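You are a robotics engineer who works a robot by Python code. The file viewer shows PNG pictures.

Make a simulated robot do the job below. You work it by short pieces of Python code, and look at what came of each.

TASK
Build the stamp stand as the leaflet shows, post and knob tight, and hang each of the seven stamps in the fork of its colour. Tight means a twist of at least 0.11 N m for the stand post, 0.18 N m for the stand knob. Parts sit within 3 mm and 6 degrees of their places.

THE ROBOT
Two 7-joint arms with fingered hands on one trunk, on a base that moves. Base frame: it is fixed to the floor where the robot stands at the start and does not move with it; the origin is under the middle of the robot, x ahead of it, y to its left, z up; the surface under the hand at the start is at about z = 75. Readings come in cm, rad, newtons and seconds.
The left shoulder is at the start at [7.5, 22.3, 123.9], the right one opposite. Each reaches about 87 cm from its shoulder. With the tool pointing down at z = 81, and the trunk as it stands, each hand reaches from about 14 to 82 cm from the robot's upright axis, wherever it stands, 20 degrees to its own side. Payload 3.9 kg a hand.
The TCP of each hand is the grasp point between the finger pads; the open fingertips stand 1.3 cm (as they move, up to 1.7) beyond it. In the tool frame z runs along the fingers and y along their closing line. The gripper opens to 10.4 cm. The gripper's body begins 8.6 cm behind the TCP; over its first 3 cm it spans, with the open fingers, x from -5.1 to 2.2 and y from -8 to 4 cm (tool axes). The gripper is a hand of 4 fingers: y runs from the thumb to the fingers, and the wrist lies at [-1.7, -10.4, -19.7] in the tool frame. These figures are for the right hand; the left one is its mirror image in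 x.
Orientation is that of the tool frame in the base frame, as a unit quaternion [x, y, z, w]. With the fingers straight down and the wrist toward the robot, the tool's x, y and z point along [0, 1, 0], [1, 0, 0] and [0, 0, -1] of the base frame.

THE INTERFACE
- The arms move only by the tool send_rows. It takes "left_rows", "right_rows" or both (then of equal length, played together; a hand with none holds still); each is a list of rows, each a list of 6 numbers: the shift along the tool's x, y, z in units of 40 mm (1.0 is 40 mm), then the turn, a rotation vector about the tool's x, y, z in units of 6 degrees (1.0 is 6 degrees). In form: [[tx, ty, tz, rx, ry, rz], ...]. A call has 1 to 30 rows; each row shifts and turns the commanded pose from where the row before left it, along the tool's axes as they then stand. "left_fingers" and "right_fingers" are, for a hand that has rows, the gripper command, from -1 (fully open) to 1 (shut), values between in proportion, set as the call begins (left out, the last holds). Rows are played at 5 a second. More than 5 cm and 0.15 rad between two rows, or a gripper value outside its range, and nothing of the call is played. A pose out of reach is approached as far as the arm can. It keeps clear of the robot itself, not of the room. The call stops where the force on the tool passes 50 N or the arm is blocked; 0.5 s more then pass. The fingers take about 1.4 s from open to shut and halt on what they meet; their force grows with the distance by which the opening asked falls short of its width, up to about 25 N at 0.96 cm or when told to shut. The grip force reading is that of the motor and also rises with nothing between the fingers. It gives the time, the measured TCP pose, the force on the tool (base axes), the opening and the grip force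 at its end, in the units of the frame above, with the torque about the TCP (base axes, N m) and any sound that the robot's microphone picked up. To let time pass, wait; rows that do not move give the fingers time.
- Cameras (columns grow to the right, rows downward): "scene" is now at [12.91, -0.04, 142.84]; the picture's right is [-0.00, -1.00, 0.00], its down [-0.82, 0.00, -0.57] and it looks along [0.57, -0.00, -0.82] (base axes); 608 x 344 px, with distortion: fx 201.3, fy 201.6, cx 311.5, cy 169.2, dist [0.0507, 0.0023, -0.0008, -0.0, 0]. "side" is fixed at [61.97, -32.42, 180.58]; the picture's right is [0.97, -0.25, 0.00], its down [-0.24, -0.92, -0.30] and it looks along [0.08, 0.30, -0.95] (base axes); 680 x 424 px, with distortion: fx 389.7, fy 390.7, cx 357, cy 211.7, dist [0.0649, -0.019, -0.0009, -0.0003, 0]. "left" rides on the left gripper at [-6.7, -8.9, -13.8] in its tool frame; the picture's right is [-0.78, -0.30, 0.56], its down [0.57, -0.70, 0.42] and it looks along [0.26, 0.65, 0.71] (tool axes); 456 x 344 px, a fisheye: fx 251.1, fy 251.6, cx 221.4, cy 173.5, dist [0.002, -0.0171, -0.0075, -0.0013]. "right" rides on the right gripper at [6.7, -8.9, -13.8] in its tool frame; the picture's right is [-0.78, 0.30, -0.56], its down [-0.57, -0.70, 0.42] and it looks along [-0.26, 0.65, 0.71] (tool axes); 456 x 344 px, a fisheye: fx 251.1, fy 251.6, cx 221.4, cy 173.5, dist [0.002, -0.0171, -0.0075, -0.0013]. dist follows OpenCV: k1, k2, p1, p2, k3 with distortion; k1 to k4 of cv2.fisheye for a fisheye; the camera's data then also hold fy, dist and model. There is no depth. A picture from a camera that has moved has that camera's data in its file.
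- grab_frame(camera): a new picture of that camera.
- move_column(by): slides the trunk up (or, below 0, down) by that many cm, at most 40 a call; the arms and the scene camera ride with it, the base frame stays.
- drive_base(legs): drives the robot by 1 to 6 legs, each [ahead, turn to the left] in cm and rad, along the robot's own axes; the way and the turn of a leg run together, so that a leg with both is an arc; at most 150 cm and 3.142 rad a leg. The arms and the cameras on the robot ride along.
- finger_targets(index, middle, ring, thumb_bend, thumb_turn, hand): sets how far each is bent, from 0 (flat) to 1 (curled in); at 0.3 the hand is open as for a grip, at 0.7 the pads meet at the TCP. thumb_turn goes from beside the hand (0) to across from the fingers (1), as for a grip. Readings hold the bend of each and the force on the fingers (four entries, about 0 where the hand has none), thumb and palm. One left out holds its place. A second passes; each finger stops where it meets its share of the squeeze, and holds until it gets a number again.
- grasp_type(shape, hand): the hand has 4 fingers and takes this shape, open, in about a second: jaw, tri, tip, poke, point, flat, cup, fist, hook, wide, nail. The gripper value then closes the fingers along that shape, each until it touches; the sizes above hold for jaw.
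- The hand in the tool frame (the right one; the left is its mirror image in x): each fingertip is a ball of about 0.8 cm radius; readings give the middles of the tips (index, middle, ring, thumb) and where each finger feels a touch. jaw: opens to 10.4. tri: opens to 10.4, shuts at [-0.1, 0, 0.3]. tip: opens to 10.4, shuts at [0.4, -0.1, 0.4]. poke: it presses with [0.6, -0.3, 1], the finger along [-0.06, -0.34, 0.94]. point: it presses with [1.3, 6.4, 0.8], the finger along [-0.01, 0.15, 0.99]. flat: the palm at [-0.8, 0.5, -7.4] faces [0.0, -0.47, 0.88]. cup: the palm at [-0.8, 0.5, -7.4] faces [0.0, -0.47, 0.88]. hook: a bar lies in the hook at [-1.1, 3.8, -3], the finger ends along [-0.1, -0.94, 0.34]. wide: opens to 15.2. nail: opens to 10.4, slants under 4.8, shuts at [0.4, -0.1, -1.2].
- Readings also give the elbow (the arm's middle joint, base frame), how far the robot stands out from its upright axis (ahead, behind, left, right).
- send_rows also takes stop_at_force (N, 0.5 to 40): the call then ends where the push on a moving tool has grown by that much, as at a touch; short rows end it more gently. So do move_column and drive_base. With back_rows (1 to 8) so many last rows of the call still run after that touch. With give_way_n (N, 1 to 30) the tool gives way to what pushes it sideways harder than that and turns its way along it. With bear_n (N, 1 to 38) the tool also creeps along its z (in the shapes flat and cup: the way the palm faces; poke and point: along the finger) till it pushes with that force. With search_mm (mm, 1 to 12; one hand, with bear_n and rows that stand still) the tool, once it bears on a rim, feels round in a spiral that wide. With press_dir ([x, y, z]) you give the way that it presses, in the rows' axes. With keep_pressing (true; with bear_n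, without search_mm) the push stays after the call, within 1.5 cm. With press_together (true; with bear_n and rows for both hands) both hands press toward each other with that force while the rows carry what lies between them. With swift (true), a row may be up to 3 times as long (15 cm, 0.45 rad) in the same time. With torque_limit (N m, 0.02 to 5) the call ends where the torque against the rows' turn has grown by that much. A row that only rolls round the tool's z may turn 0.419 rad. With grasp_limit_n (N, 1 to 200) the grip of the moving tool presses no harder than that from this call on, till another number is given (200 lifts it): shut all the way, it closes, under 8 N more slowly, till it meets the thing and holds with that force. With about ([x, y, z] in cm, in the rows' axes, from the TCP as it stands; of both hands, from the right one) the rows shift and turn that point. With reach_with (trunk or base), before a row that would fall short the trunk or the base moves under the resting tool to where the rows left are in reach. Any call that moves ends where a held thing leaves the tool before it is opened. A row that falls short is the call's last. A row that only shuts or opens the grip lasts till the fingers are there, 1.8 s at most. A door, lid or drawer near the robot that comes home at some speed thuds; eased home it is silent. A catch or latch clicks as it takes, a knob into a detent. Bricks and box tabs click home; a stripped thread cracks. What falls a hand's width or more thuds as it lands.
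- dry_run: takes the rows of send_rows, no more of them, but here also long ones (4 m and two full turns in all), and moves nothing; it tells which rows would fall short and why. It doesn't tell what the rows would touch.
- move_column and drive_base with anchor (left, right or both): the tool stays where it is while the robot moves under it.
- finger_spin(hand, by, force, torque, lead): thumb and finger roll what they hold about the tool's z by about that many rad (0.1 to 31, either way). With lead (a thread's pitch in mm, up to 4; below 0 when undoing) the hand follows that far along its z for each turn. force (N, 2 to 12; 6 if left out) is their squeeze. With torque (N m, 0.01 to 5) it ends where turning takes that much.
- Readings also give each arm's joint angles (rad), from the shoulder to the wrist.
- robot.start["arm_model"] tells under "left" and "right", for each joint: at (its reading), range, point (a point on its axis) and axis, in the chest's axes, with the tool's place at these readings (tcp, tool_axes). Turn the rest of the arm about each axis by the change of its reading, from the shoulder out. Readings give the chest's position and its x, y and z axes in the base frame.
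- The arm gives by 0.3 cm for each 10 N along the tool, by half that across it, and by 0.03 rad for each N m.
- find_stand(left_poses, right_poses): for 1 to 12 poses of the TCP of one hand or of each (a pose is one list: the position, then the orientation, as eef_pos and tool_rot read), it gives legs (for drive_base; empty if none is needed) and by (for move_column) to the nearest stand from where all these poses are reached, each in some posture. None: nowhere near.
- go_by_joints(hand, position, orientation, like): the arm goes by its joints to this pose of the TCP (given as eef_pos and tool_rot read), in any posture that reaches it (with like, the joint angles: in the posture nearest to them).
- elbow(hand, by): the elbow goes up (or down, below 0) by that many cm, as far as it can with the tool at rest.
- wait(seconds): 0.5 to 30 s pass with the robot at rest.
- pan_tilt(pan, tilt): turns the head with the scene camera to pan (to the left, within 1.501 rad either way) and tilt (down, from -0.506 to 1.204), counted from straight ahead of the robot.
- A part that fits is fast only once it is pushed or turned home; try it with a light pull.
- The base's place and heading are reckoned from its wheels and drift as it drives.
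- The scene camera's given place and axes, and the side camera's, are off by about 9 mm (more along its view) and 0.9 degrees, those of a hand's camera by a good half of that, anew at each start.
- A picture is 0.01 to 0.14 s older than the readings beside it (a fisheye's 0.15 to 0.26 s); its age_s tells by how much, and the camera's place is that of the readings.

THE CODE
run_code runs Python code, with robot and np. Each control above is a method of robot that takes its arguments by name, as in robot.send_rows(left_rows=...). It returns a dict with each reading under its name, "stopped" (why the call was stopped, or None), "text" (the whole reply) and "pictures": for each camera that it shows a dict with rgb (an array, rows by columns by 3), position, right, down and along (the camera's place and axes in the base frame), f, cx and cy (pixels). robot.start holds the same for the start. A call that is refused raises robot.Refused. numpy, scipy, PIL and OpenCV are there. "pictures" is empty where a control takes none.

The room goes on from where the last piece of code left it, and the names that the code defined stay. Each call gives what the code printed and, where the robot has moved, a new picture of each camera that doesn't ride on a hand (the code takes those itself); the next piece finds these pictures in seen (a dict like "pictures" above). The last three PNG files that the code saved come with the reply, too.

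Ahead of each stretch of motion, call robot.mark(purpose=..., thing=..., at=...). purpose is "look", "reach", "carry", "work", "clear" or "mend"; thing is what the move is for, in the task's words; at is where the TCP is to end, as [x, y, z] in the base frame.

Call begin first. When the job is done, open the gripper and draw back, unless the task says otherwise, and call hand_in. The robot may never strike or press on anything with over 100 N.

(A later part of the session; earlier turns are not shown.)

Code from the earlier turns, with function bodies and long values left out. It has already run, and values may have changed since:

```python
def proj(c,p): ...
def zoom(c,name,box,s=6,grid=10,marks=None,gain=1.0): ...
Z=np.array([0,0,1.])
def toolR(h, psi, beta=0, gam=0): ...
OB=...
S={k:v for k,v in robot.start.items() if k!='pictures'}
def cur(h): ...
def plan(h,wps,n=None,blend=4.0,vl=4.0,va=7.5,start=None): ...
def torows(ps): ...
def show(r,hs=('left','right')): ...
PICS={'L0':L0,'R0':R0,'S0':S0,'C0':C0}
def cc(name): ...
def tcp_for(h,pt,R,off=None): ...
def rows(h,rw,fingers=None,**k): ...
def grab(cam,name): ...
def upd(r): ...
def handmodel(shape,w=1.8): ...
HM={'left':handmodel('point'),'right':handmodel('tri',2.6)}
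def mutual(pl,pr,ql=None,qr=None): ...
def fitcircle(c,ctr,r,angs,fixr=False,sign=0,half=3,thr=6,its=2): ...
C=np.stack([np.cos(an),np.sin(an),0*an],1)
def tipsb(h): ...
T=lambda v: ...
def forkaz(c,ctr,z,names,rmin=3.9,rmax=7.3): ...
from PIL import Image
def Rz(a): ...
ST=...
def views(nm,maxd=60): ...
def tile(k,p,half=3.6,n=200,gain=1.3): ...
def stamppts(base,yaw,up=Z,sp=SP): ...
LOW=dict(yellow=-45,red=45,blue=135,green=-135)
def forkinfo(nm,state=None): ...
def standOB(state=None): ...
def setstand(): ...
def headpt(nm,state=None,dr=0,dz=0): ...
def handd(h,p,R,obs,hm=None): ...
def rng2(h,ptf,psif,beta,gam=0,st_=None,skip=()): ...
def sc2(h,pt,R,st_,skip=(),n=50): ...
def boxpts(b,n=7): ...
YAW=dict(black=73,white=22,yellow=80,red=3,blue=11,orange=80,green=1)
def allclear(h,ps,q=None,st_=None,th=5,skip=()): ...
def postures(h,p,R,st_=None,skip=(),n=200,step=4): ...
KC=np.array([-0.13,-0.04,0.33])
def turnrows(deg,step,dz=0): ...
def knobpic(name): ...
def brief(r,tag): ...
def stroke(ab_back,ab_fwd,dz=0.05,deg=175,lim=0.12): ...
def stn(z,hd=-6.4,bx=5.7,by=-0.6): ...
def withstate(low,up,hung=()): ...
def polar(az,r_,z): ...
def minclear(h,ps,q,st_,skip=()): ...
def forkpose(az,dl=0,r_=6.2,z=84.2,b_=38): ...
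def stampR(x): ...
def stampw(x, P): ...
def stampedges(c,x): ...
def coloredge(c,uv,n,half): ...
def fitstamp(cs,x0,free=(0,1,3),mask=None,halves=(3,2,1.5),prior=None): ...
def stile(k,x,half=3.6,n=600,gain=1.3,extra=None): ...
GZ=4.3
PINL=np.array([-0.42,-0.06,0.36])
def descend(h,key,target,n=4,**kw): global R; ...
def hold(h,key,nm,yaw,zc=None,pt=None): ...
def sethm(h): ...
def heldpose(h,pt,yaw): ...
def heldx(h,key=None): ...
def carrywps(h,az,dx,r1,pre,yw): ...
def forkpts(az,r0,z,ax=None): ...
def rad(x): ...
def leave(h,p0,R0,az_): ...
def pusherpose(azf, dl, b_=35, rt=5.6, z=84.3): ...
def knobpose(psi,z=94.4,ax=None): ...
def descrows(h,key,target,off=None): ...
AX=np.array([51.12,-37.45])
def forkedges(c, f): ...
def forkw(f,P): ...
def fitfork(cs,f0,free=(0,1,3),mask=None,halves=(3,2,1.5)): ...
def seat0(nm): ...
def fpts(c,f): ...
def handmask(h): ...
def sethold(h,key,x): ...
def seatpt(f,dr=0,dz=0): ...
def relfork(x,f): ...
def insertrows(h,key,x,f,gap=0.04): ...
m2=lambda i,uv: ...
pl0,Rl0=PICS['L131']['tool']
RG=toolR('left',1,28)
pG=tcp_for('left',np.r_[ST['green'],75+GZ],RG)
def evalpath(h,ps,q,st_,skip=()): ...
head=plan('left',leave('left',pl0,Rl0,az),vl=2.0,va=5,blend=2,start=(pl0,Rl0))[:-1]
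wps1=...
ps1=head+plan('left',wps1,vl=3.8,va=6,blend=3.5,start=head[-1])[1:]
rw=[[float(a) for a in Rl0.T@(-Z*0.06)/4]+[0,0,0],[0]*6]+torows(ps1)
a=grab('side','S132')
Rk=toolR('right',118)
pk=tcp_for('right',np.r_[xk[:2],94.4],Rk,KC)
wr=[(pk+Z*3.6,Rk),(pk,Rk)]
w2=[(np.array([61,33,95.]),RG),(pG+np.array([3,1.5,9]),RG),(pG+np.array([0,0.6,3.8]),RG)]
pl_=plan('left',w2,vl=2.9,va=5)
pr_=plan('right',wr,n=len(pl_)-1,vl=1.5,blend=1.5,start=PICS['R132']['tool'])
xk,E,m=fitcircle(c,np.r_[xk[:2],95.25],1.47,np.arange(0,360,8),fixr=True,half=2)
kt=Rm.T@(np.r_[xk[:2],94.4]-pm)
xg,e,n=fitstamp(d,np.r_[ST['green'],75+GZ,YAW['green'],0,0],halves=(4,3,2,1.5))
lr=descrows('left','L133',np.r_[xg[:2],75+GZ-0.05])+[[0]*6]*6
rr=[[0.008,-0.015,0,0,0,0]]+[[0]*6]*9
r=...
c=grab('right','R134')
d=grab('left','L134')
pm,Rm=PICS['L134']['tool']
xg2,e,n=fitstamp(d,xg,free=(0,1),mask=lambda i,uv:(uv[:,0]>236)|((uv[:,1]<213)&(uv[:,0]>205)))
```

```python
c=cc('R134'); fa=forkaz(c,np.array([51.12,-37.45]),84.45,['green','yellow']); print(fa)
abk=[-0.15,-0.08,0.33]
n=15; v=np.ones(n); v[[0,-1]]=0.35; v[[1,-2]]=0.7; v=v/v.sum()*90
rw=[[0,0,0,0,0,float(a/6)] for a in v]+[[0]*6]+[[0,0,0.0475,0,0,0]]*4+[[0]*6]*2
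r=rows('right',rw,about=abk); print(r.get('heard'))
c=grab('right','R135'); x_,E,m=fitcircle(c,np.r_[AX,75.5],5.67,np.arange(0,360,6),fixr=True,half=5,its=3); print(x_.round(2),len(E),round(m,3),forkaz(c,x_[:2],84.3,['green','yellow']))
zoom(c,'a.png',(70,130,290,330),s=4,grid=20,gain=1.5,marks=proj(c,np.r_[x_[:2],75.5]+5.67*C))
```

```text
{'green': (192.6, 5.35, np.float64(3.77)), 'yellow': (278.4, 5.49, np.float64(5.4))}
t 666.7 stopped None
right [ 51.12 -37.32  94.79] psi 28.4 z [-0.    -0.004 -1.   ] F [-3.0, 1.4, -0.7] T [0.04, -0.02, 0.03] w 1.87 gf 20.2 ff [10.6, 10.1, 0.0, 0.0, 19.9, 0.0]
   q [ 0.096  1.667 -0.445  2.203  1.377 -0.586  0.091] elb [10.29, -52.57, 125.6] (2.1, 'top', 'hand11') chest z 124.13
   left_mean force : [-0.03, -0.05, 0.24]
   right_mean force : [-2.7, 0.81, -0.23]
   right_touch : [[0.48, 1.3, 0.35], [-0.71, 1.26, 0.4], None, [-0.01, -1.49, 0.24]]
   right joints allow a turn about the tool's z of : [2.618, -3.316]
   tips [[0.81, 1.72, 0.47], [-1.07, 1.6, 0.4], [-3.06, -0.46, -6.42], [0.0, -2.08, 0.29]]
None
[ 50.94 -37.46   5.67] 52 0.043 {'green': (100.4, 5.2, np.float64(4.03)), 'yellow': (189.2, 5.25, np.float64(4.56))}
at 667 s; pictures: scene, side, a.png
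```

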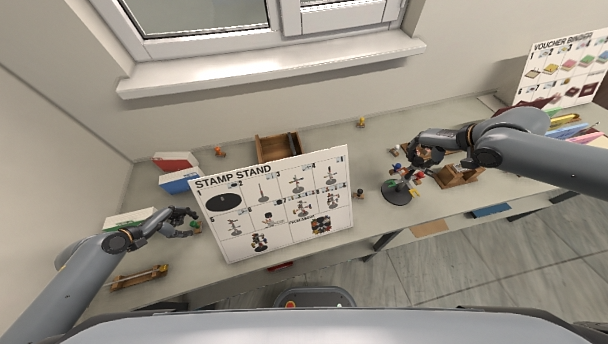

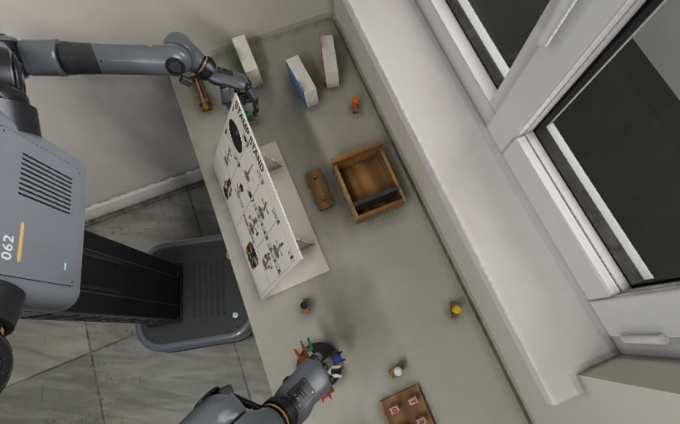

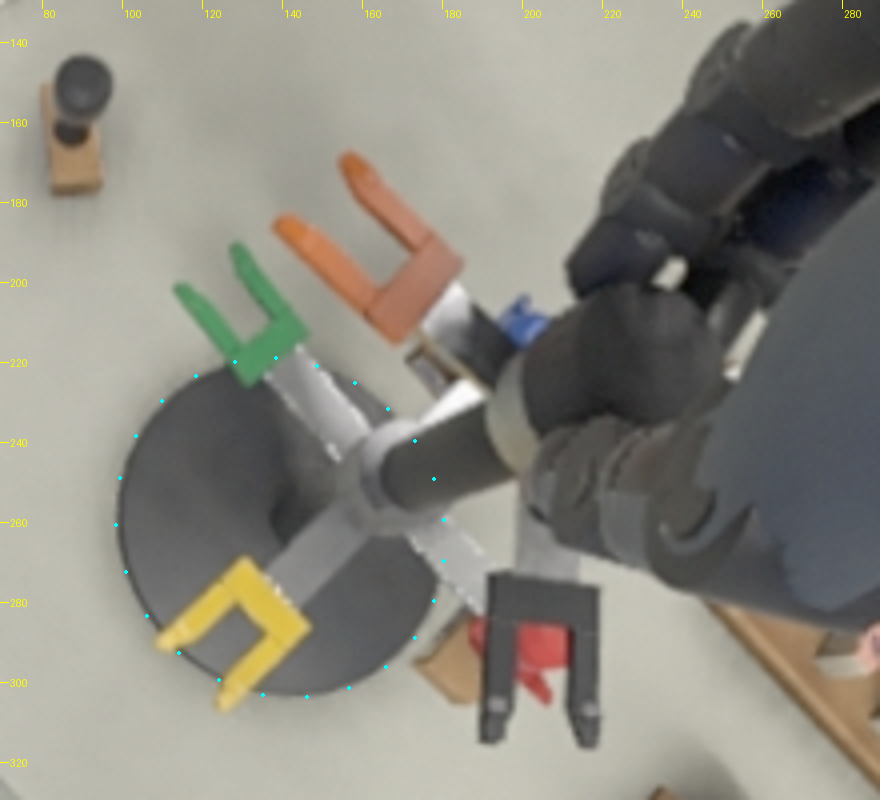

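```python
robot.mark(purpose='work',thing='stand knob',at=[51.0,-37.3,94.7])
p,R=cur('right')
r=rows('right',[T(np.array([-0.06,0.02,0]))]*2+[[0,0,0,0,0,1.25/6]]*12,about=abk,bear_n=6,torque_limit=0.22); print(r.get('heard'))
Ts=[r['right_wrist_torque']]
r=upd(robot.wait(seconds=0.5)); print(r['right_wrist_torque'],r.get('right_mean force'),r.get('heard'))
c=grab('right','R136'); x_,E,m=fitcircle(c,np.r_[x_[:2],75.5],5.67,np.arange(0,360,6),fixr=True); print(x_.round(2),len(E),round(m,3),forkaz(c,x_[:2],84.3,['green','yellow']))
for k in('R135','R136'): print(k,fitfork(cc(k),np.r_[np.r_[x_[:2],84.3]+5.25*Rz(100)[:,0],100],halves=(3,2,1))[0].round(2),fitfork(cc(k),np.r_[np.r_[x_[:2],84.3]+5.25*Rz(190)[:,0],190],halves=(3,2,1))[0].round(2))
```

```text
t 670.3 stopped stopped in row 11 (right hand): the torque grew by the amount asked; the commanded pose is now the measured one
right [ 51.06 -37.28  94.75] psi 19.0 z [ 0.007 -0.005 -1.   ] F [-1.6, 0.1, 1.9] T [0.03, 0.02, 0.2] w 1.94 gf 20.1 ff [12.7, 6.7, 0.1, 0.0, 19.4, 0.1]
   q [ 0.024  1.658 -0.426  2.244  1.096 -0.588  0.438] elb [9.83, -52.61, 125.54] (2.0, 'top', 'hand11') chest z 124.12
   right_touch : [[0.55, 1.13, 0.39], [-0.84, 1.2, 0.31], None, [-0.01, -1.54, 0.25]]
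   right joints allow a turn about the tool's z of : [2.443, -3.491]
   stopped in row 11 (right hand) : the torque grew by the amount asked; the commanded pose is now the measured one
   tips [[0.79, 1.57, 0.38], [-1.12, 1.55, 0.34], [-3.06, -0.46, -6.42], [-0.12, -1.98, 0.25]]
None
[0.01, 0.02, 0.23] [-0.79, 0.33, 1.66] None
[ 50.96 -37.43   5.67] 49 0.034 {'green': (99.2, 5.22, np.float64(4.02)), 'yellow': (187.5, 5.27, np.float64(4.53))}
R135 [ 50.06 -32.17  84.3   99.28] [ 45.65 -38.36  84.3  189.69]
R136 [ 50.2  -32.09  84.3   97.67] [ 45.61 -38.17  84.3  188.15]
at 671 s; pictures: scene, side
```

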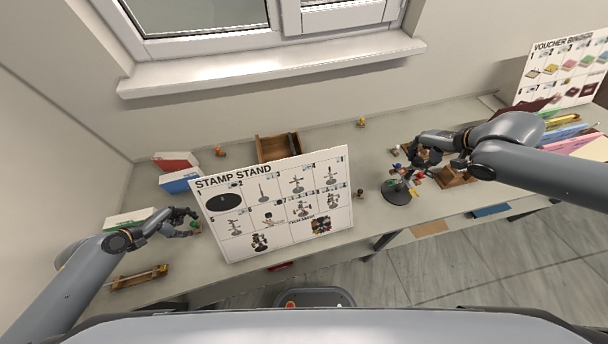

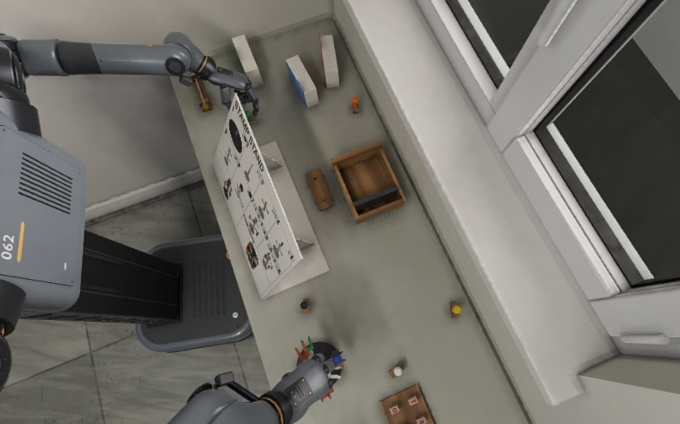

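```python
AX=np.array([50.93,-37.4]); withstate(98.1+135,98.1+135,['red','blue']); OB['plate']=(np.r_[AX,75.4],np.array([5.2,5.2,0.6]),np.eye(3))
HM['right']=handmodel('tri',4.0); pr,Rr=cur('right')
wr=[(pr+Z*3.8,Rr),(polar(-80,8.5,98.8),toolR('right',12,12)),(np.array([54,-50,93.]),toolR('right',5,28))]
pr_=plan('right',wr,vl=2.6,va=5.5,blend=2.5); pr_=[pr_[0]]*2+pr_; allclear('right',pr_,th=3)
pm,R=PICS['L134']['tool']; lr=[T(np.array([0.15,-0.12,0.15]))]+[[0]*6]*(len(pr_)-2)
robot.mark(purpose='reach',thing='green stamp',at=[46.3,35.0,79.4])
r=upd(robot.send_rows(right_rows=torows(pr_),left_rows=lr,right_fingers=0.2,grasp_limit_n=7)); show(r)
d=grab('left','L137'); pm,Rm=PICS['L137']['tool']; xg2,e,n=fitstamp(d,xg,free=(0,1),mask=lambda i,uv:(uv[:,0]>236)|((uv[:,1]<213)&(uv[:,0]>205))); ht=Rm.T@(xg2[:3]-pm); print(xg2.round(2),e,n,'in tool',ht.round(2))
if np.linalg.norm(ht-PINL)<0.3:
    r=rows('left',[[0]*6]*4,fingers=1,grasp_limit_n=7)
    r=upd(robot.grasp_type(shape='tip',hand='right'))
d=grab('left','L138'); c=grab('right','R138'); stile('L138',xg2,half=4.5,n=600,extra=tipsb('left')).save('b.png'); print(tipsb('left').round(2))
zoom(c,'a.png',(0,90,220,320),s=5,grid=20,gain=1.3)
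```

```text
right rows 11 err 0.0 margin (0.26, 4) q [ 0.16  1.42 -0.32  1.54  2.08 -0.85 -0.27] elb [ 12. -52. 120.] {'top': (2.0, 'hand18', 0)}
t 673.5 stopped None
left [46.48 34.86 79.37] psi 1.2 z [ 0.014 -0.465 -0.885] F [0.1, -0.3, 0.4] T [-0.02, 0.0, 0.03] w 3.2 gf 0.0 ff [0.0, 0.0, 0.1, 0.0, 0.0, 0.0]
   q [-0.661  0.756  0.173  2.019  1.255 -0.691  0.028] elb [2.4, 41.01, 107.41] (1.2, 'green', 'hand19') chest z 124.13
right [ 54.01 -50.04  93.  ] psi 5.0 z [-0.043  0.467 -0.883] F [0.3, 0.1, 0.7] T [0.0, -0.01, 0.02] w 4.25 gf 0.0 ff [0.0, 0.0, 0.0, 0.0, 0.1, 0.0]
   q [ 0.141  1.417 -0.304  1.546  2.068 -0.855 -0.262] elb [12.13, -52.12, 119.11] (7.0, 'cradle', 'hand16') chest z 124.13
   left joints allow a turn about the tool's z of : [3.142, -1.92]
   right joints allow a turn about the tool's z of : [2.967, -1.047]
[46.41 34.34 79.3   4.93  0.    0.  ] 0.1895040062480317 71 in tool [-0.47 -0.02  0.31]
t 675.6 stopped None
left [46.48 34.86 79.38] psi 1.2 z [ 0.014 -0.465 -0.885] F [-0.7, 0.5, 0.6] T [-0.02, 0.05, 0.02] w 1.65 gf 7.3 ff [5.9, 0.0, 0.0, 0.0, 6.1, 0.1]
   q [-0.661  0.757  0.173  2.021  1.255 -0.693  0.028] elb [2.4, 41.01, 107.41] (1.2, 'green', 'hand19') chest z 124.13
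   left_mean force : [0.03, -0.16, 0.43]
   left_touch : [[-0.69, 0.87, 0.42], None, None, [-0.08, -1.06, 0.49]]
   right_mean force : [0.06, 0.13, 0.1]
   left joints allow a turn about the tool's z of : [3.142, -1.92]
   tips [[-0.8, 1.27, 0.41], [1.17, -0.31, -5.46], [3.03, -0.64, -6.31], [0.05, -1.69, 0.29]]
[[47.77 33.99 79.4 ]
 [46.16 38.55 84.01]
 [45.93 40.45 83.67]
 [44.79 34.74 79.09]]
at 676 s; pictures: scene, side, b.png, a.png
```

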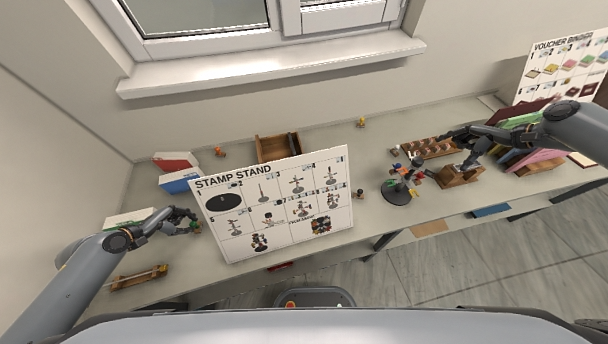

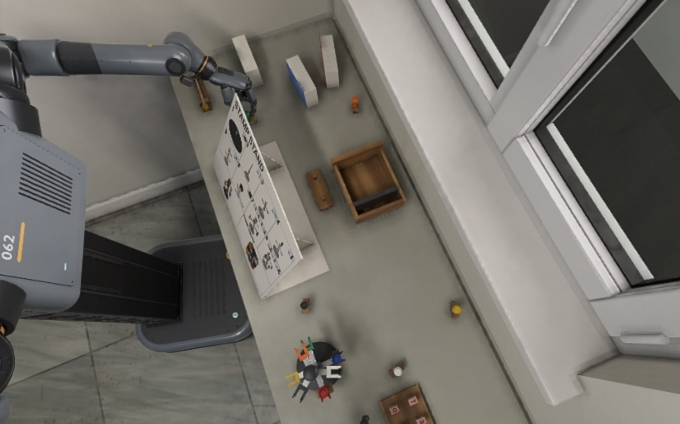

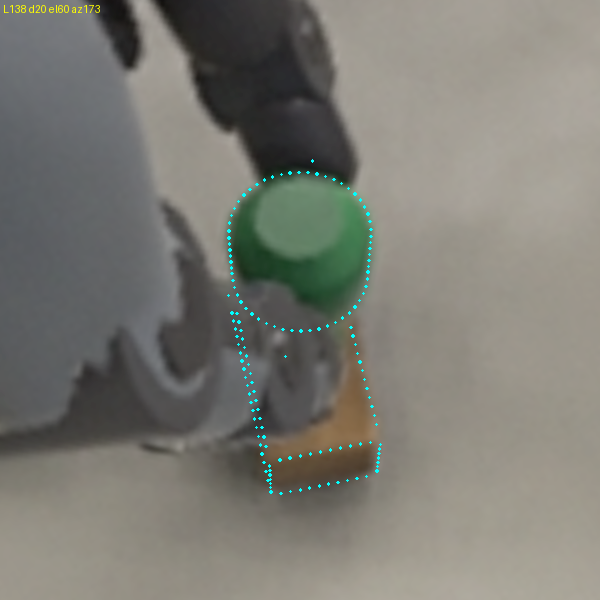

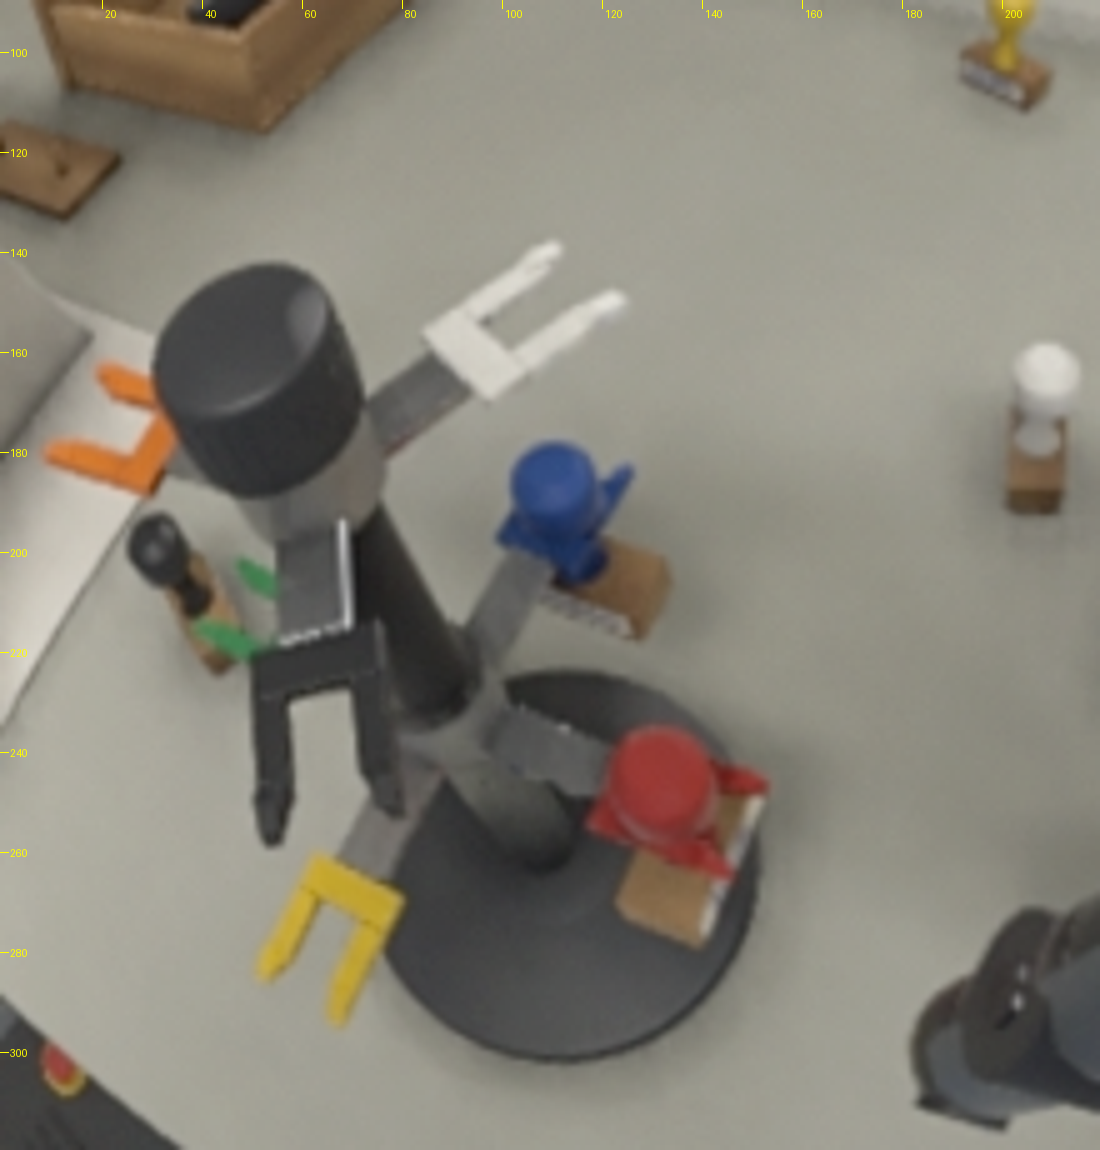

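```python
c=cc('R138'); x_,E,m=fitcircle(c,np.r_[AX,75.5],5.67,np.arange(0,360,6),fixr=True); print('plate',x_.round(2))
fy,e,n=fitfork(c,seat0('yellow'),halves=(3,2,1)); fw,e2,n2=fitfork(c,seat0('white'),halves=(3,2,1)); print(fy.round(2),e,fw.round(2),e2)
ax2=fy[:2]-5.25*Rz(fy[3])[:2,0]; print('axis from yellow fork',ax2.round(2),'from white',(fw[:2]-4.2*Rz(fw[3])[:2,0]).round(2))
ims=[]
for nm in('red','blue'):
    a_=forkinfo(nm)[0]; x,e,n=fitstamp(c,np.r_[headpt(nm),a_-90,0,0],free=(0,1,3,4,5),prior=[1,1,1,30,3,3]); v=x[:2]-ax2
    print(nm,x.round(2),round(e,2),'r',np.hypot(*v).round(2),'az',np.degrees(np.arctan2(v[1],v[0])).round(1),'fork az',(fy[3]-LOW['yellow']+LOW[nm])%360); ims.append(stile('R138',x,n=500))
Image.fromarray(np.hstack(ims)).save('a.png')
hold('left','L138','green',4.9); OB.pop('green',None)
az=fy[3]-90; withstate(az+135,az+135,['red','blue']); yw=az-90; x0=heldx('left','L138'); pre=headpt('green',dr=2.8,dz=0.5); base=polar(az,9.0,pre[2])
wps=[heldpose('left',x0[:3]+[0.2,0.2,3],5),heldpose('left',x0[:3]+[6,0.5,12],5),heldpose('left',[62,30,99],5),heldpose('left',[66,4,102],5),heldpose('left',[63,-24,101],7),heldpose('left',base+[1.5,-0.1,11.5],yw),heldpose('left',base+[0.3,0,6.5],yw)]
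pl_=plan('left',wps,vl=3.8,va=5,blend=3); ql=allclear('left',pl_,skip=('table',),th=3.5)
allclear('left',plan('left',[heldpose('left',base+Z*0.3,yw),heldpose('left',pre,yw),heldpose('left',headpt('green',dz=0.4),yw),heldpose('left',headpt('green'),yw)],start=wps[-1],vl=1,blend=1),q=ql,th=3,skip=('fork_green','arm_green')); mutual(pl_,[cur('right')])
```

```text
plate [ 51.   -37.39   5.67]
[ 45.67 -37.99  84.3  187.54] 0.0839210604190068 [ 55.22 -37.81  92.2  369.42] 0.45239899939343264
axis from yellow fork [ 50.88 -37.3 ] from white [ 51.08 -38.5 ]
red [ 5.1680e+01 -4.2580e+01  8.5100e+01  1.8695e+02  7.0000e-02 -1.3000e-01] 0.19 r 5.35 az -81.4 fork az 277.537577232114
blue [ 56.22 -36.67  85.1  275.78   1.36  -0.75] 0.23 r 5.38 az 6.7 fork az 7.5375772321140175
held [-0.41 -0.21  0.29] world [46.21 34.4  79.3 ]
left rows 28 err 0.0 margin (0.35, 4) q [ 0.69  0.07 -1.24  1.65 -0.05 -1.37  1.87] elb [ 34.  16. 102.] {'fork_orange': (2.0, 'hand20', 27), 'leaflet': (3.2, 'fore', 19)}
left rows 12 err 0.0 margin (0.35, 2) q [ 0.7  -0.05 -1.33  1.34 -0.1  -1.19  1.97] elb [ 33.  12. 102.] {'fork_orange': (1.9, 'hand9', 11), 'leaflet': (2.2, 'hand5', 5)}
mutual (19.7, 27, 'hand0', 'hand0')
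at 676 s; pictures: a.png
```

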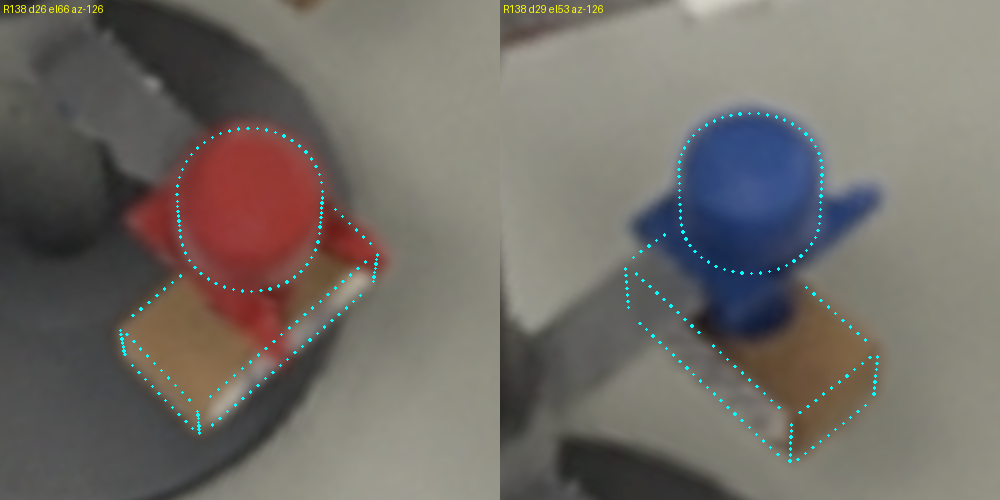

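```python
robot.mark(purpose='carry',thing='green stamp',at=[float(v) for v in heldpose('left',headpt('green'),yw)[0].round(1)])
r=upd(robot.send_rows(left_rows=torows(pl_))); show(r,('left',)); print(r.get('heard'))
d=grab('left','L139'); c=grab('right','R139'); xs=heldx('left','L139')
f,e,n=fitfork(d,seat0('green'),halves=(3,2,1.5,1)); print('fork',f.round(2),e,n,rad(f))
x,e,n=fitstamp(d,xs,free=(0,1,3,4,5),mask=handmask('left'),prior=[0.15,0.15,1,3,5,5]); print(xs.round(2),x.round(2),e,n)
Image.fromarray(np.hstack([stile('L139',x,half=5.5,n=680,extra=fpts(d,f)),stile('R139',x,half=5.5,n=680)])).save('a.png')
```

```text
t 683.1 stopped None
left [ 50.11 -28.14  92.35] psi 3.4 z [ 0.033 -0.464 -0.885] F [0.2, 0.4, -0.5] T [0.0, 0.01, -0.02] w 1.61 gf 7.1 ff [5.9, 0.0, 0.0, 0.0, 5.9, 0.1]
   q [ 0.782  0.117 -1.307  1.67   0.028 -1.372  1.958] elb [36.26, 16.11, 104.18] (1.8, 'fork_orange', 'hand20') chest z 124.23
   left_touch : [[-0.75, 0.73, 0.49], None, None, [-0.17, -1.09, 0.46]]
   left joints allow a turn about the tool's z of : [4.363, -0.698]
None
fork [ 50.44 -32.17  84.3   97.65] 0.08695868779696139 50 (np.float64(5.254507232997196), np.float64(95.34453969493333))
[ 4.987e+01 -2.861e+01  9.223e+01  7.210e+00  5.000e-02 -2.000e-02] [ 49.97 -28.69  92.23   6.02  -0.76   9.36] 0.28052259164039306 64
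at 683 s; pictures: scene, side, a.png
```

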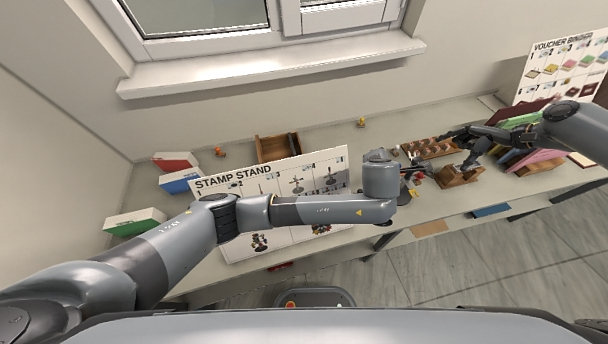

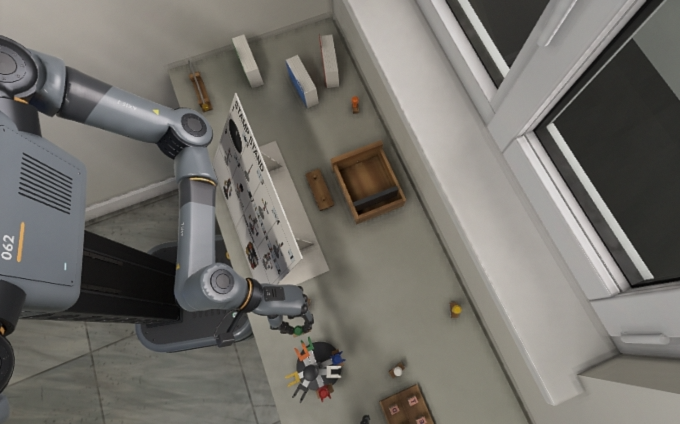

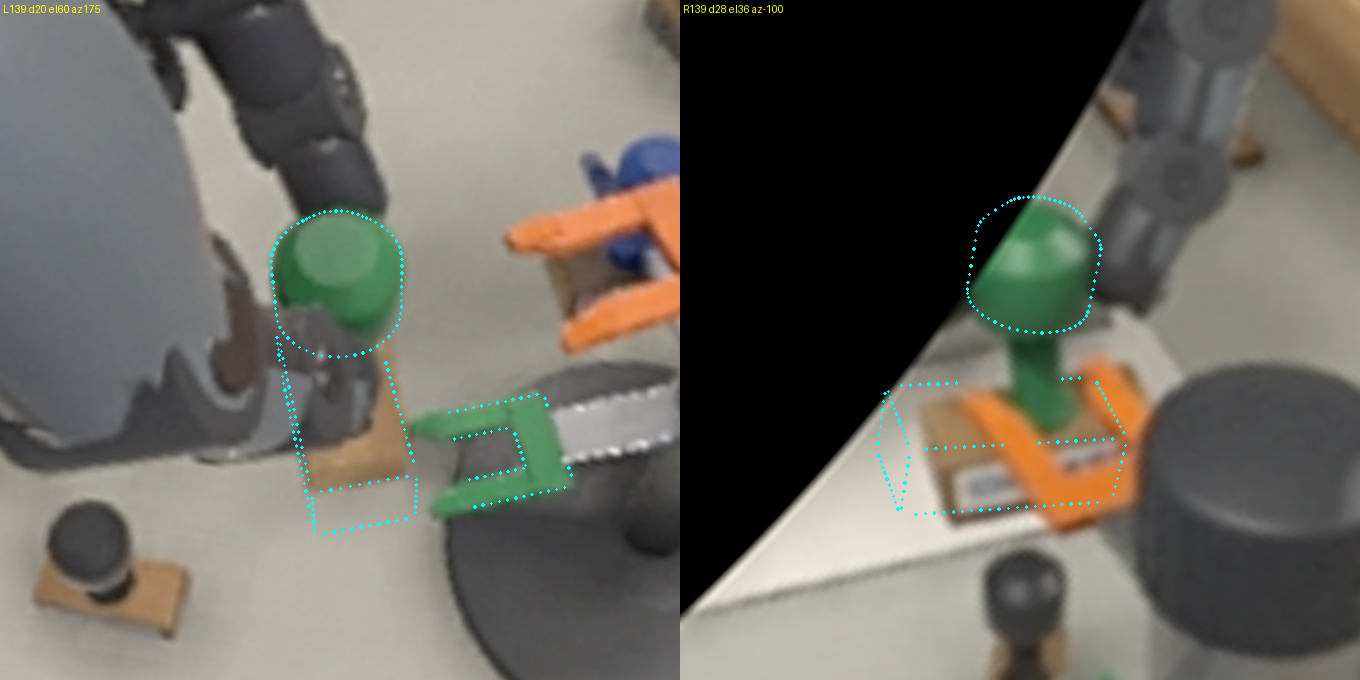

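```python
xi=xs.copy(); xi[5]=-4
x,e,n=fitstamp(d,xi,free=(0,1,3,4,5),mask=handmask('left'),prior=[0.15,0.15,1,3,5,5],halves=(2,1.5,1)); print(x.round(2),e,n)
Image.fromarray(np.hstack([stile('L139',x,half=5.5,n=680,extra=fpts(d,f)),stile('R139',x,half=5.5,n=680)])).save('a.png')
```

```text
[ 49.95 -28.68  92.23   9.57   0.92  -3.23] 0.19009341975630228 65
at 683 s; pictures: a.png
```

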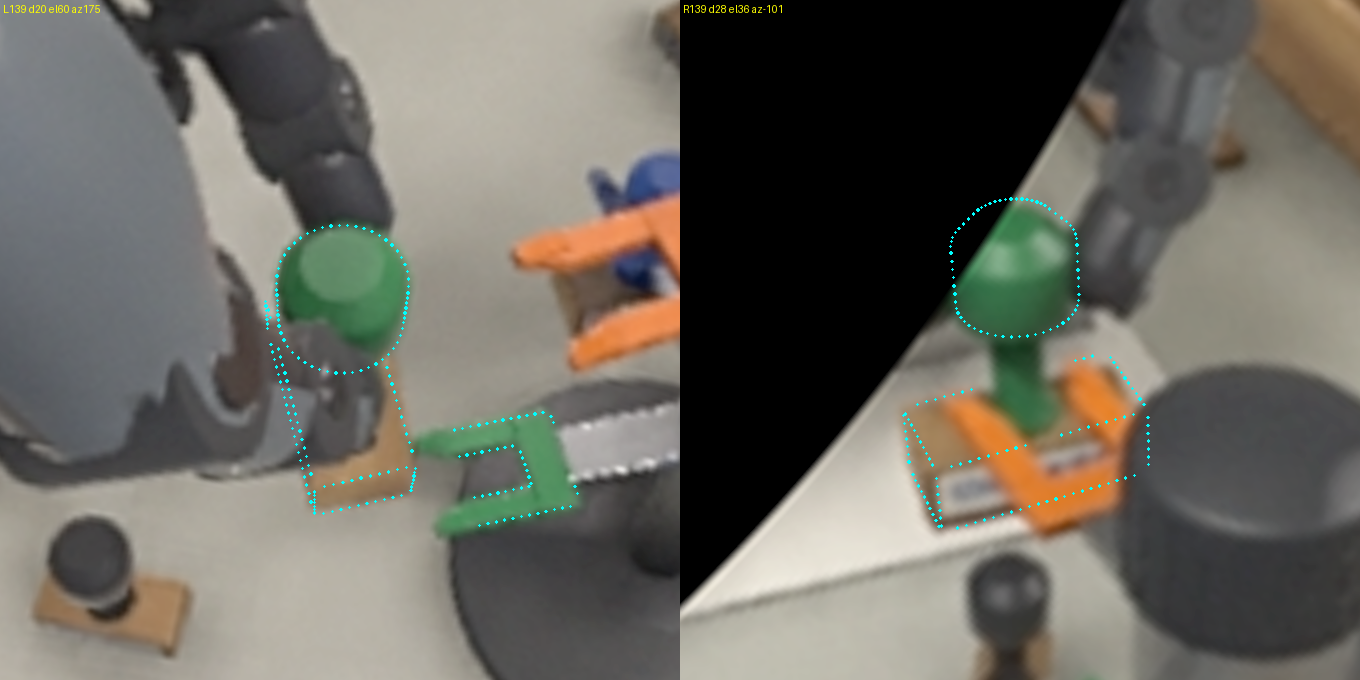

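```python
x[3]=8.3; x[4]=0.4; sethold('left','L139',x); yw=f[3]-90
ps=plan('left',[heldpose('left',seatpt(f,3.6,0.9),yw),heldpose('left',seatpt(f,2.7,0.5),yw)],vl=1.5,va=3,blend=1,start=PICS['L139']['tool']); allclear('left',ps,th=2.5)
r=upd(robot.send_rows(left_rows=torows(ps))); show(r,('left',))
d=grab('left','L140'); c=grab('right','R140'); xs=heldx('left','L140')
f,e,n=fitfork(d,f,halves=(2.5,1.5,1)); print('fork',f.round(2),e,n,rad(f))
x,e,n=fitstamp(d,xs,free=(0,1,3,4,5),mask=handmask('left'),prior=[0.15,0.15,1,3,3,3],halves=(2,1.5,1)); print(xs.round(2),x.round(2),e,n); print('neck in fork frame',relfork(x,f))
Image.fromarray(np.hstack([stile('L140',x,half=4.5,n=680,extra=fpts(d,f)),stile('R140',x,half=4.5,n=680,extra=fpts(c,f))])).save('a.png')
```

```text
left rows 6 err 0.0 margin (0.49, 2) q [ 0.74  0.09 -1.36  1.5   0.02 -1.21  2.  ] elb [ 35.  16. 103.] {'fork_green': (0.4, 'hand21', 5), 'fork_orange': (1.8, 'hand20', 0), 'leaflet': (2.3, 'hand5', 3)}
t 684.7 stopped None
left [ 50.33 -28.77  85.37] psi 2.8 z [-0.019 -0.465 -0.885] F [0.3, -0.1, -0.4] T [0.03, -0.02, -0.01] w 1.61 gf 7.3 ff [5.9, 0.0, 0.1, 0.0, 5.9, 0.0]
   q [ 0.737  0.091 -1.365  1.503  0.017 -1.206  2.002] elb [34.69, 15.91, 102.73] (0.5, 'fork_green', 'hand20') chest z 124.09
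   left_touch : [[-0.72, 0.87, 0.35], None, None, [-0.25, -1.11, 0.35]]
   left joints allow a turn about the tool's z of : [2.967, -0.524]
fork [ 50.36 -32.37  84.3   98.35] 0.09529168800038652 50 (np.float64(5.059835161824441), np.float64(96.48501310069335))
[ 50.19 -29.33  85.34   7.79   0.22  -0.27] [ 50.2  -29.34  85.34   2.67  -1.8   -1.05] 0.09440745189681894 66
neck in fork frame [ 2.98 -0.3   0.24]
at 685 s; pictures: scene, side, a.png
```

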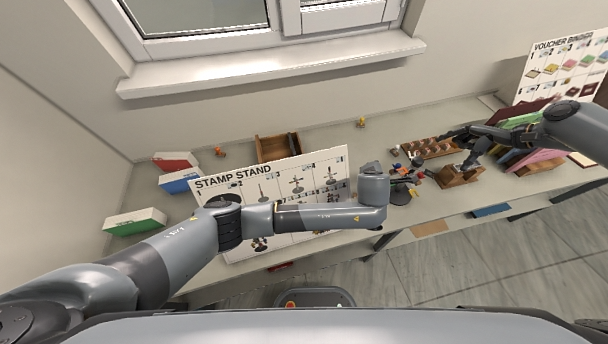

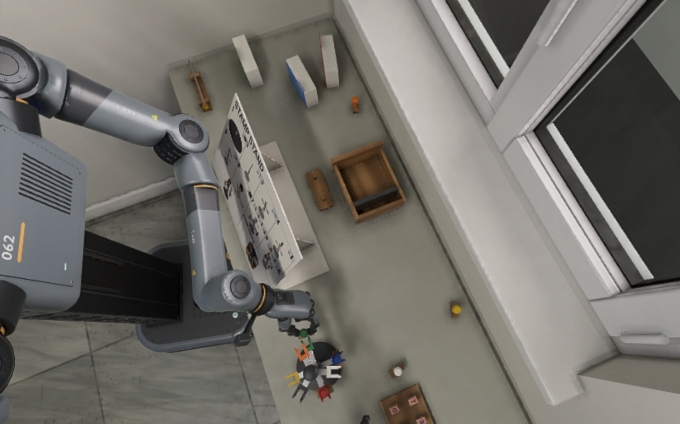

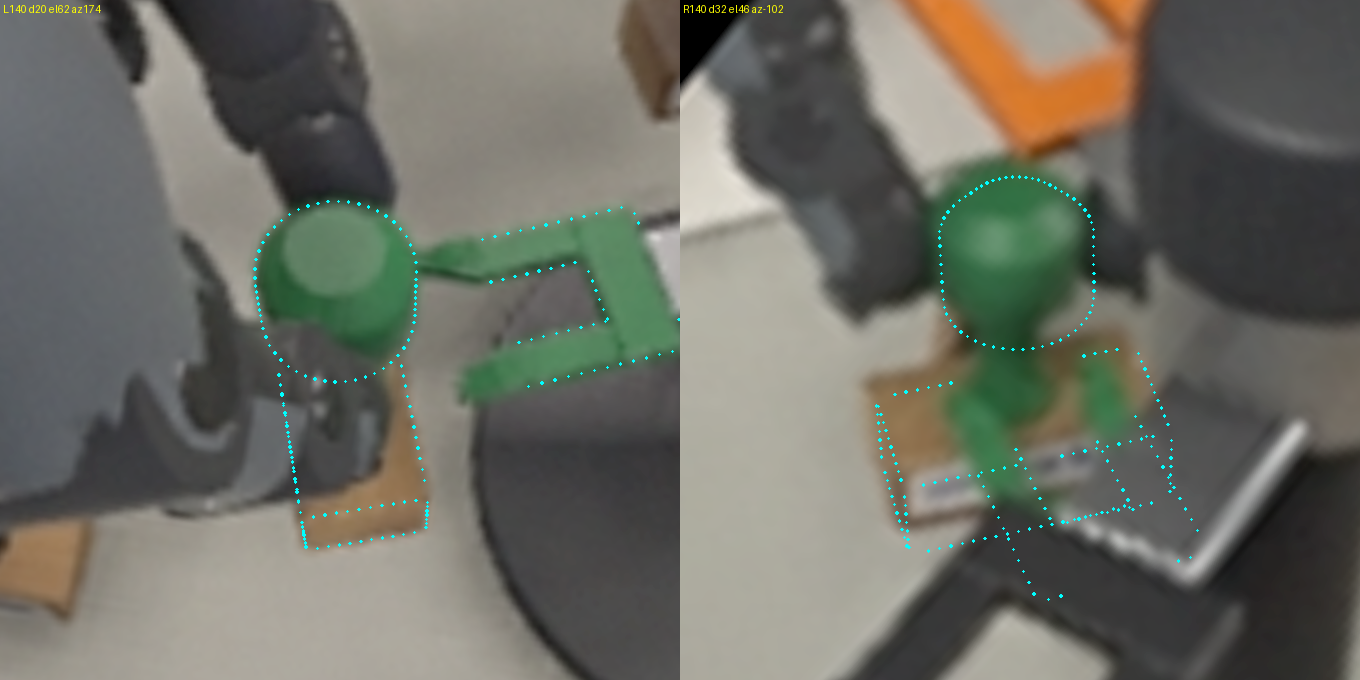

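```python
for k in('R139','R140'):
    xi=heldx('left','L'+k[1:]); xi[:2]+=[-0.05,0.25] if k=='R140' else [0,0]
    if k=='R139': xi[5]=-3.2
    x2,e,n=fitstamp(cc(k),xi,free=(0,1,3),halves=(2,1.5,1)); print(k,x2.round(2),round(e,2),n)
Image.fromarray(np.hstack([stile('R140',x2,half=3.5,n=680),tile('L140',stampw(x,1.0*Z),2.5,680)])).save('a.png')
for pr_ in([0.15,0.15,1,3,0.5,3],[0.15,0.15,1,30,30,30]):
    print(fitstamp(d,xs,free=(0,1,3,4,5),mask=handmask('left'),prior=pr_,halves=(2,1.5,1))[0].round(2))
```

```text
R139 [ 49.83 -28.85  92.23   3.16   0.4   -3.2 ] 0.38 140
R140 [ 50.14 -28.95  85.34   3.93   0.22  -0.27] 0.29 153
[ 50.2  -29.34  85.34   4.27  -1.09  -0.82]
[ 50.2  -29.34  85.34   2.2   -1.96  -1.11]
at 685 s; pictures: a.png
```

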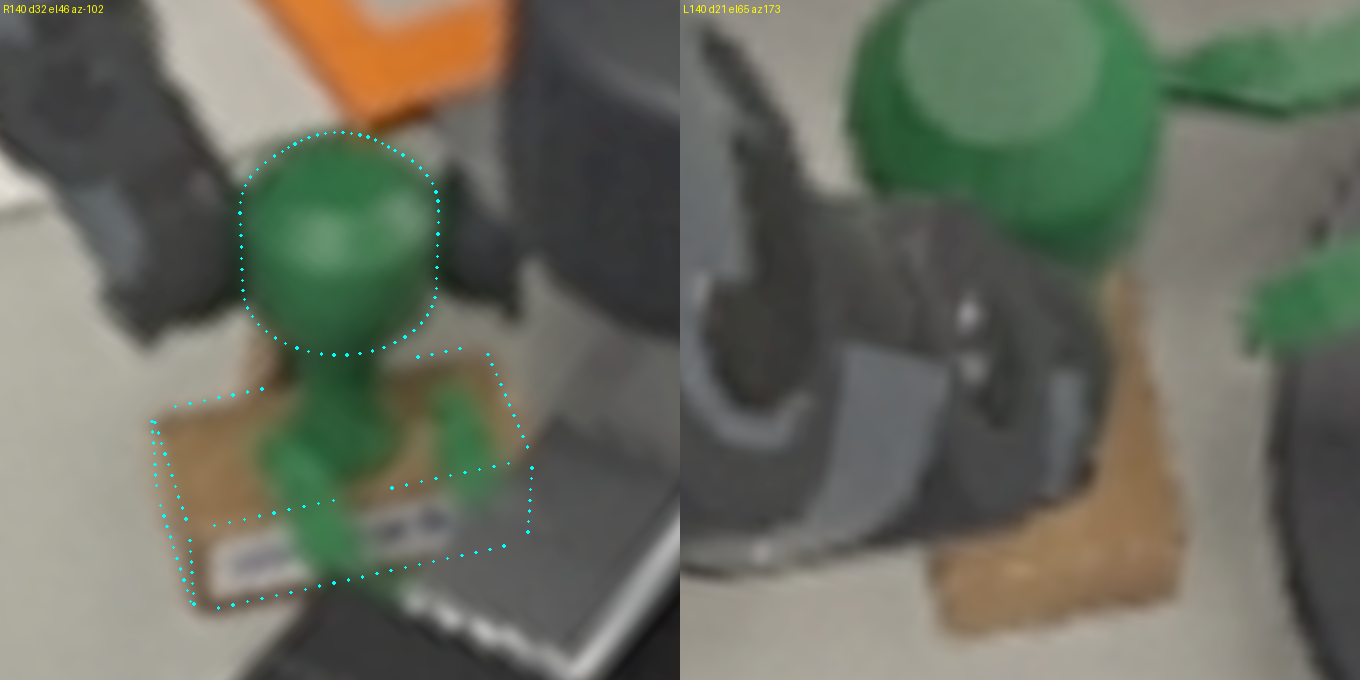

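```python
xx=np.array([50.18,-29.34,85.42,3.8,-1.0,-0.8]); sethold('left','L140',xx); f[3]=97.8; yw=f[3]-90
def insertps(h,key,f,yw,gap=0.12,down=0.15):
    ps=plan(h,[heldpose(h,seatpt(f,2.45,0.55),yw),heldpose(h,seatpt(f,gap,0.5),yw)],vl=0.5,va=2.5,blend=0.4,start=PICS[key]['tool'])
    for dz in list(np.arange(0.35,0.14,-0.12))+list(np.arange(0.14,-down-0.01,-0.07)): ps.append(heldpose(h,seatpt(f,gap,dz),yw))
    return ps
ps=insertps('left','L140',f,yw); print(len(ps)-1)
r=upd(robot.send_rows(left_rows=torows(ps),stop_at_force=2.0)); show(r,('left',))
d=grab('left','L141'); c=grab('right','R141'); xs=heldx('left','L141'); print(xs.round(2),relfork(xs,f))
Image.fromarray(np.hstack([stile('L141',xs,half=4.5,n=680,extra=fpts(d,f)),stile('R141',xs,half=4.5,n=680,extra=fpts(c,f))])).save('a.png')
```

```text
15
t 687.5 stopped stopped in row 12 (left hand): the force on the tool changed by as much as was asked; the commanded pose now lies on the row's line, as far along as the tool got
left [ 50.32 -31.54  85.5 ] psi 7.1 z [-0.002 -0.45  -0.893] F [-1.0, 1.9, 0.0] T [0.0, 0.01, -0.02] w 1.61 gf 6.7 ff [5.8, 0.1, 0.1, 0.1, 6.6, 0.0]
   q [ 0.831 -0.021 -1.398  1.363  0.087 -1.25   2.094] elb [35.74, 12.15, 104.31] (-0.4, 'fork_green', 'hand21') chest z 124.06
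   left_touch : [[-0.66, 0.82, 0.4], None, None, [-0.1, -1.11, 0.27]]
   left joints allow a turn about the tool's z of : [2.793, -0.349]
   stopped in row 12 (left hand) : the force on the tool changed by as much as was asked; the commanded pose now lies on the row's line, as far along as the tool got
[ 50.25 -32.11  85.5    7.8    0.1    0.22] [0.28 0.07 0.4 ]
at 688 s; pictures: scene, side, a.png
```

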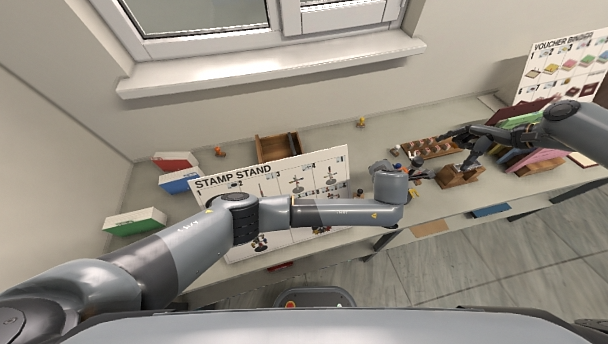

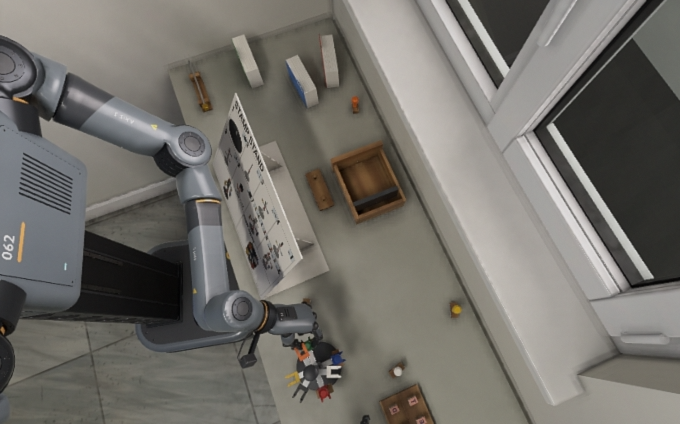

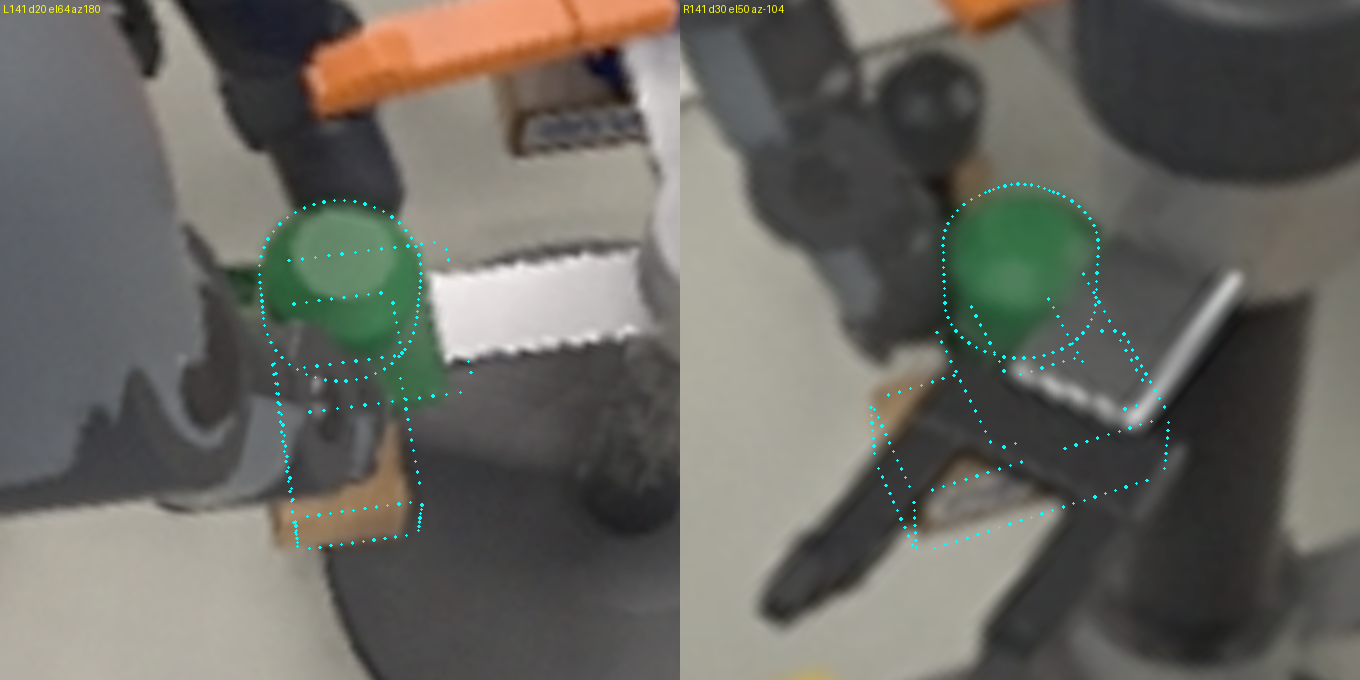

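```python
pm,R=PICS['L141']['tool']; u=Rz(f[3])[:,0]
r=rows('left',[T(u*0.14-Z*0.1)]+[T(-Z*0.07)]*6,stop_at_force=2.0)
d=grab('left','L142'); c=grab('right','R142'); xs=heldx('left','L142'); print(xs.round(2),relfork(xs,f))
Image.fromarray(np.hstack([stile('L142',xs,half=4.5,n=680,extra=fpts(d,f)),stile('R142',xs,half=4.5,n=680)])).save('a.png')
```

```text
t 689.3 stopped stopped in row 6 (left hand): the force on the tool changed by as much as was asked; the commanded pose now lies on the row's line, as far along as the tool got
left [ 50.29 -31.36  85.17] psi 6.9 z [-0.001 -0.451 -0.893] F [0.3, -0.4, 0.4] T [-0.04, -0.03, 0.02] w 1.61 gf 7.0 ff [6.1, 0.0, 0.0, 0.0, 6.4, 0.1]
   q [ 0.824 -0.019 -1.4    1.363  0.08  -1.246  2.098] elb [35.79, 12.34, 104.46] (-0.2, 'fork_green', 'hand21') chest z 124.06
   left_touch : [[-0.67, 0.8, 0.38], None, None, [-0.2, -1.03, 0.41]]
   left joints allow a turn about the tool's z of : [2.618, -0.349]
   stopped in row 6 (left hand) : the force on the tool changed by as much as was asked; the commanded pose now lies on the row's line, as far along as the tool got
   tips [[-0.8, 1.27, 0.41], [1.12, -0.22, -5.82], [2.96, -0.41, -6.41], [0.02, -1.75, 0.35]]
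[ 50.17 -31.97  85.24   7.79   0.09   0.15] [0.43 0.14 0.14]
at 689 s; pictures: scene, side, a.png
```

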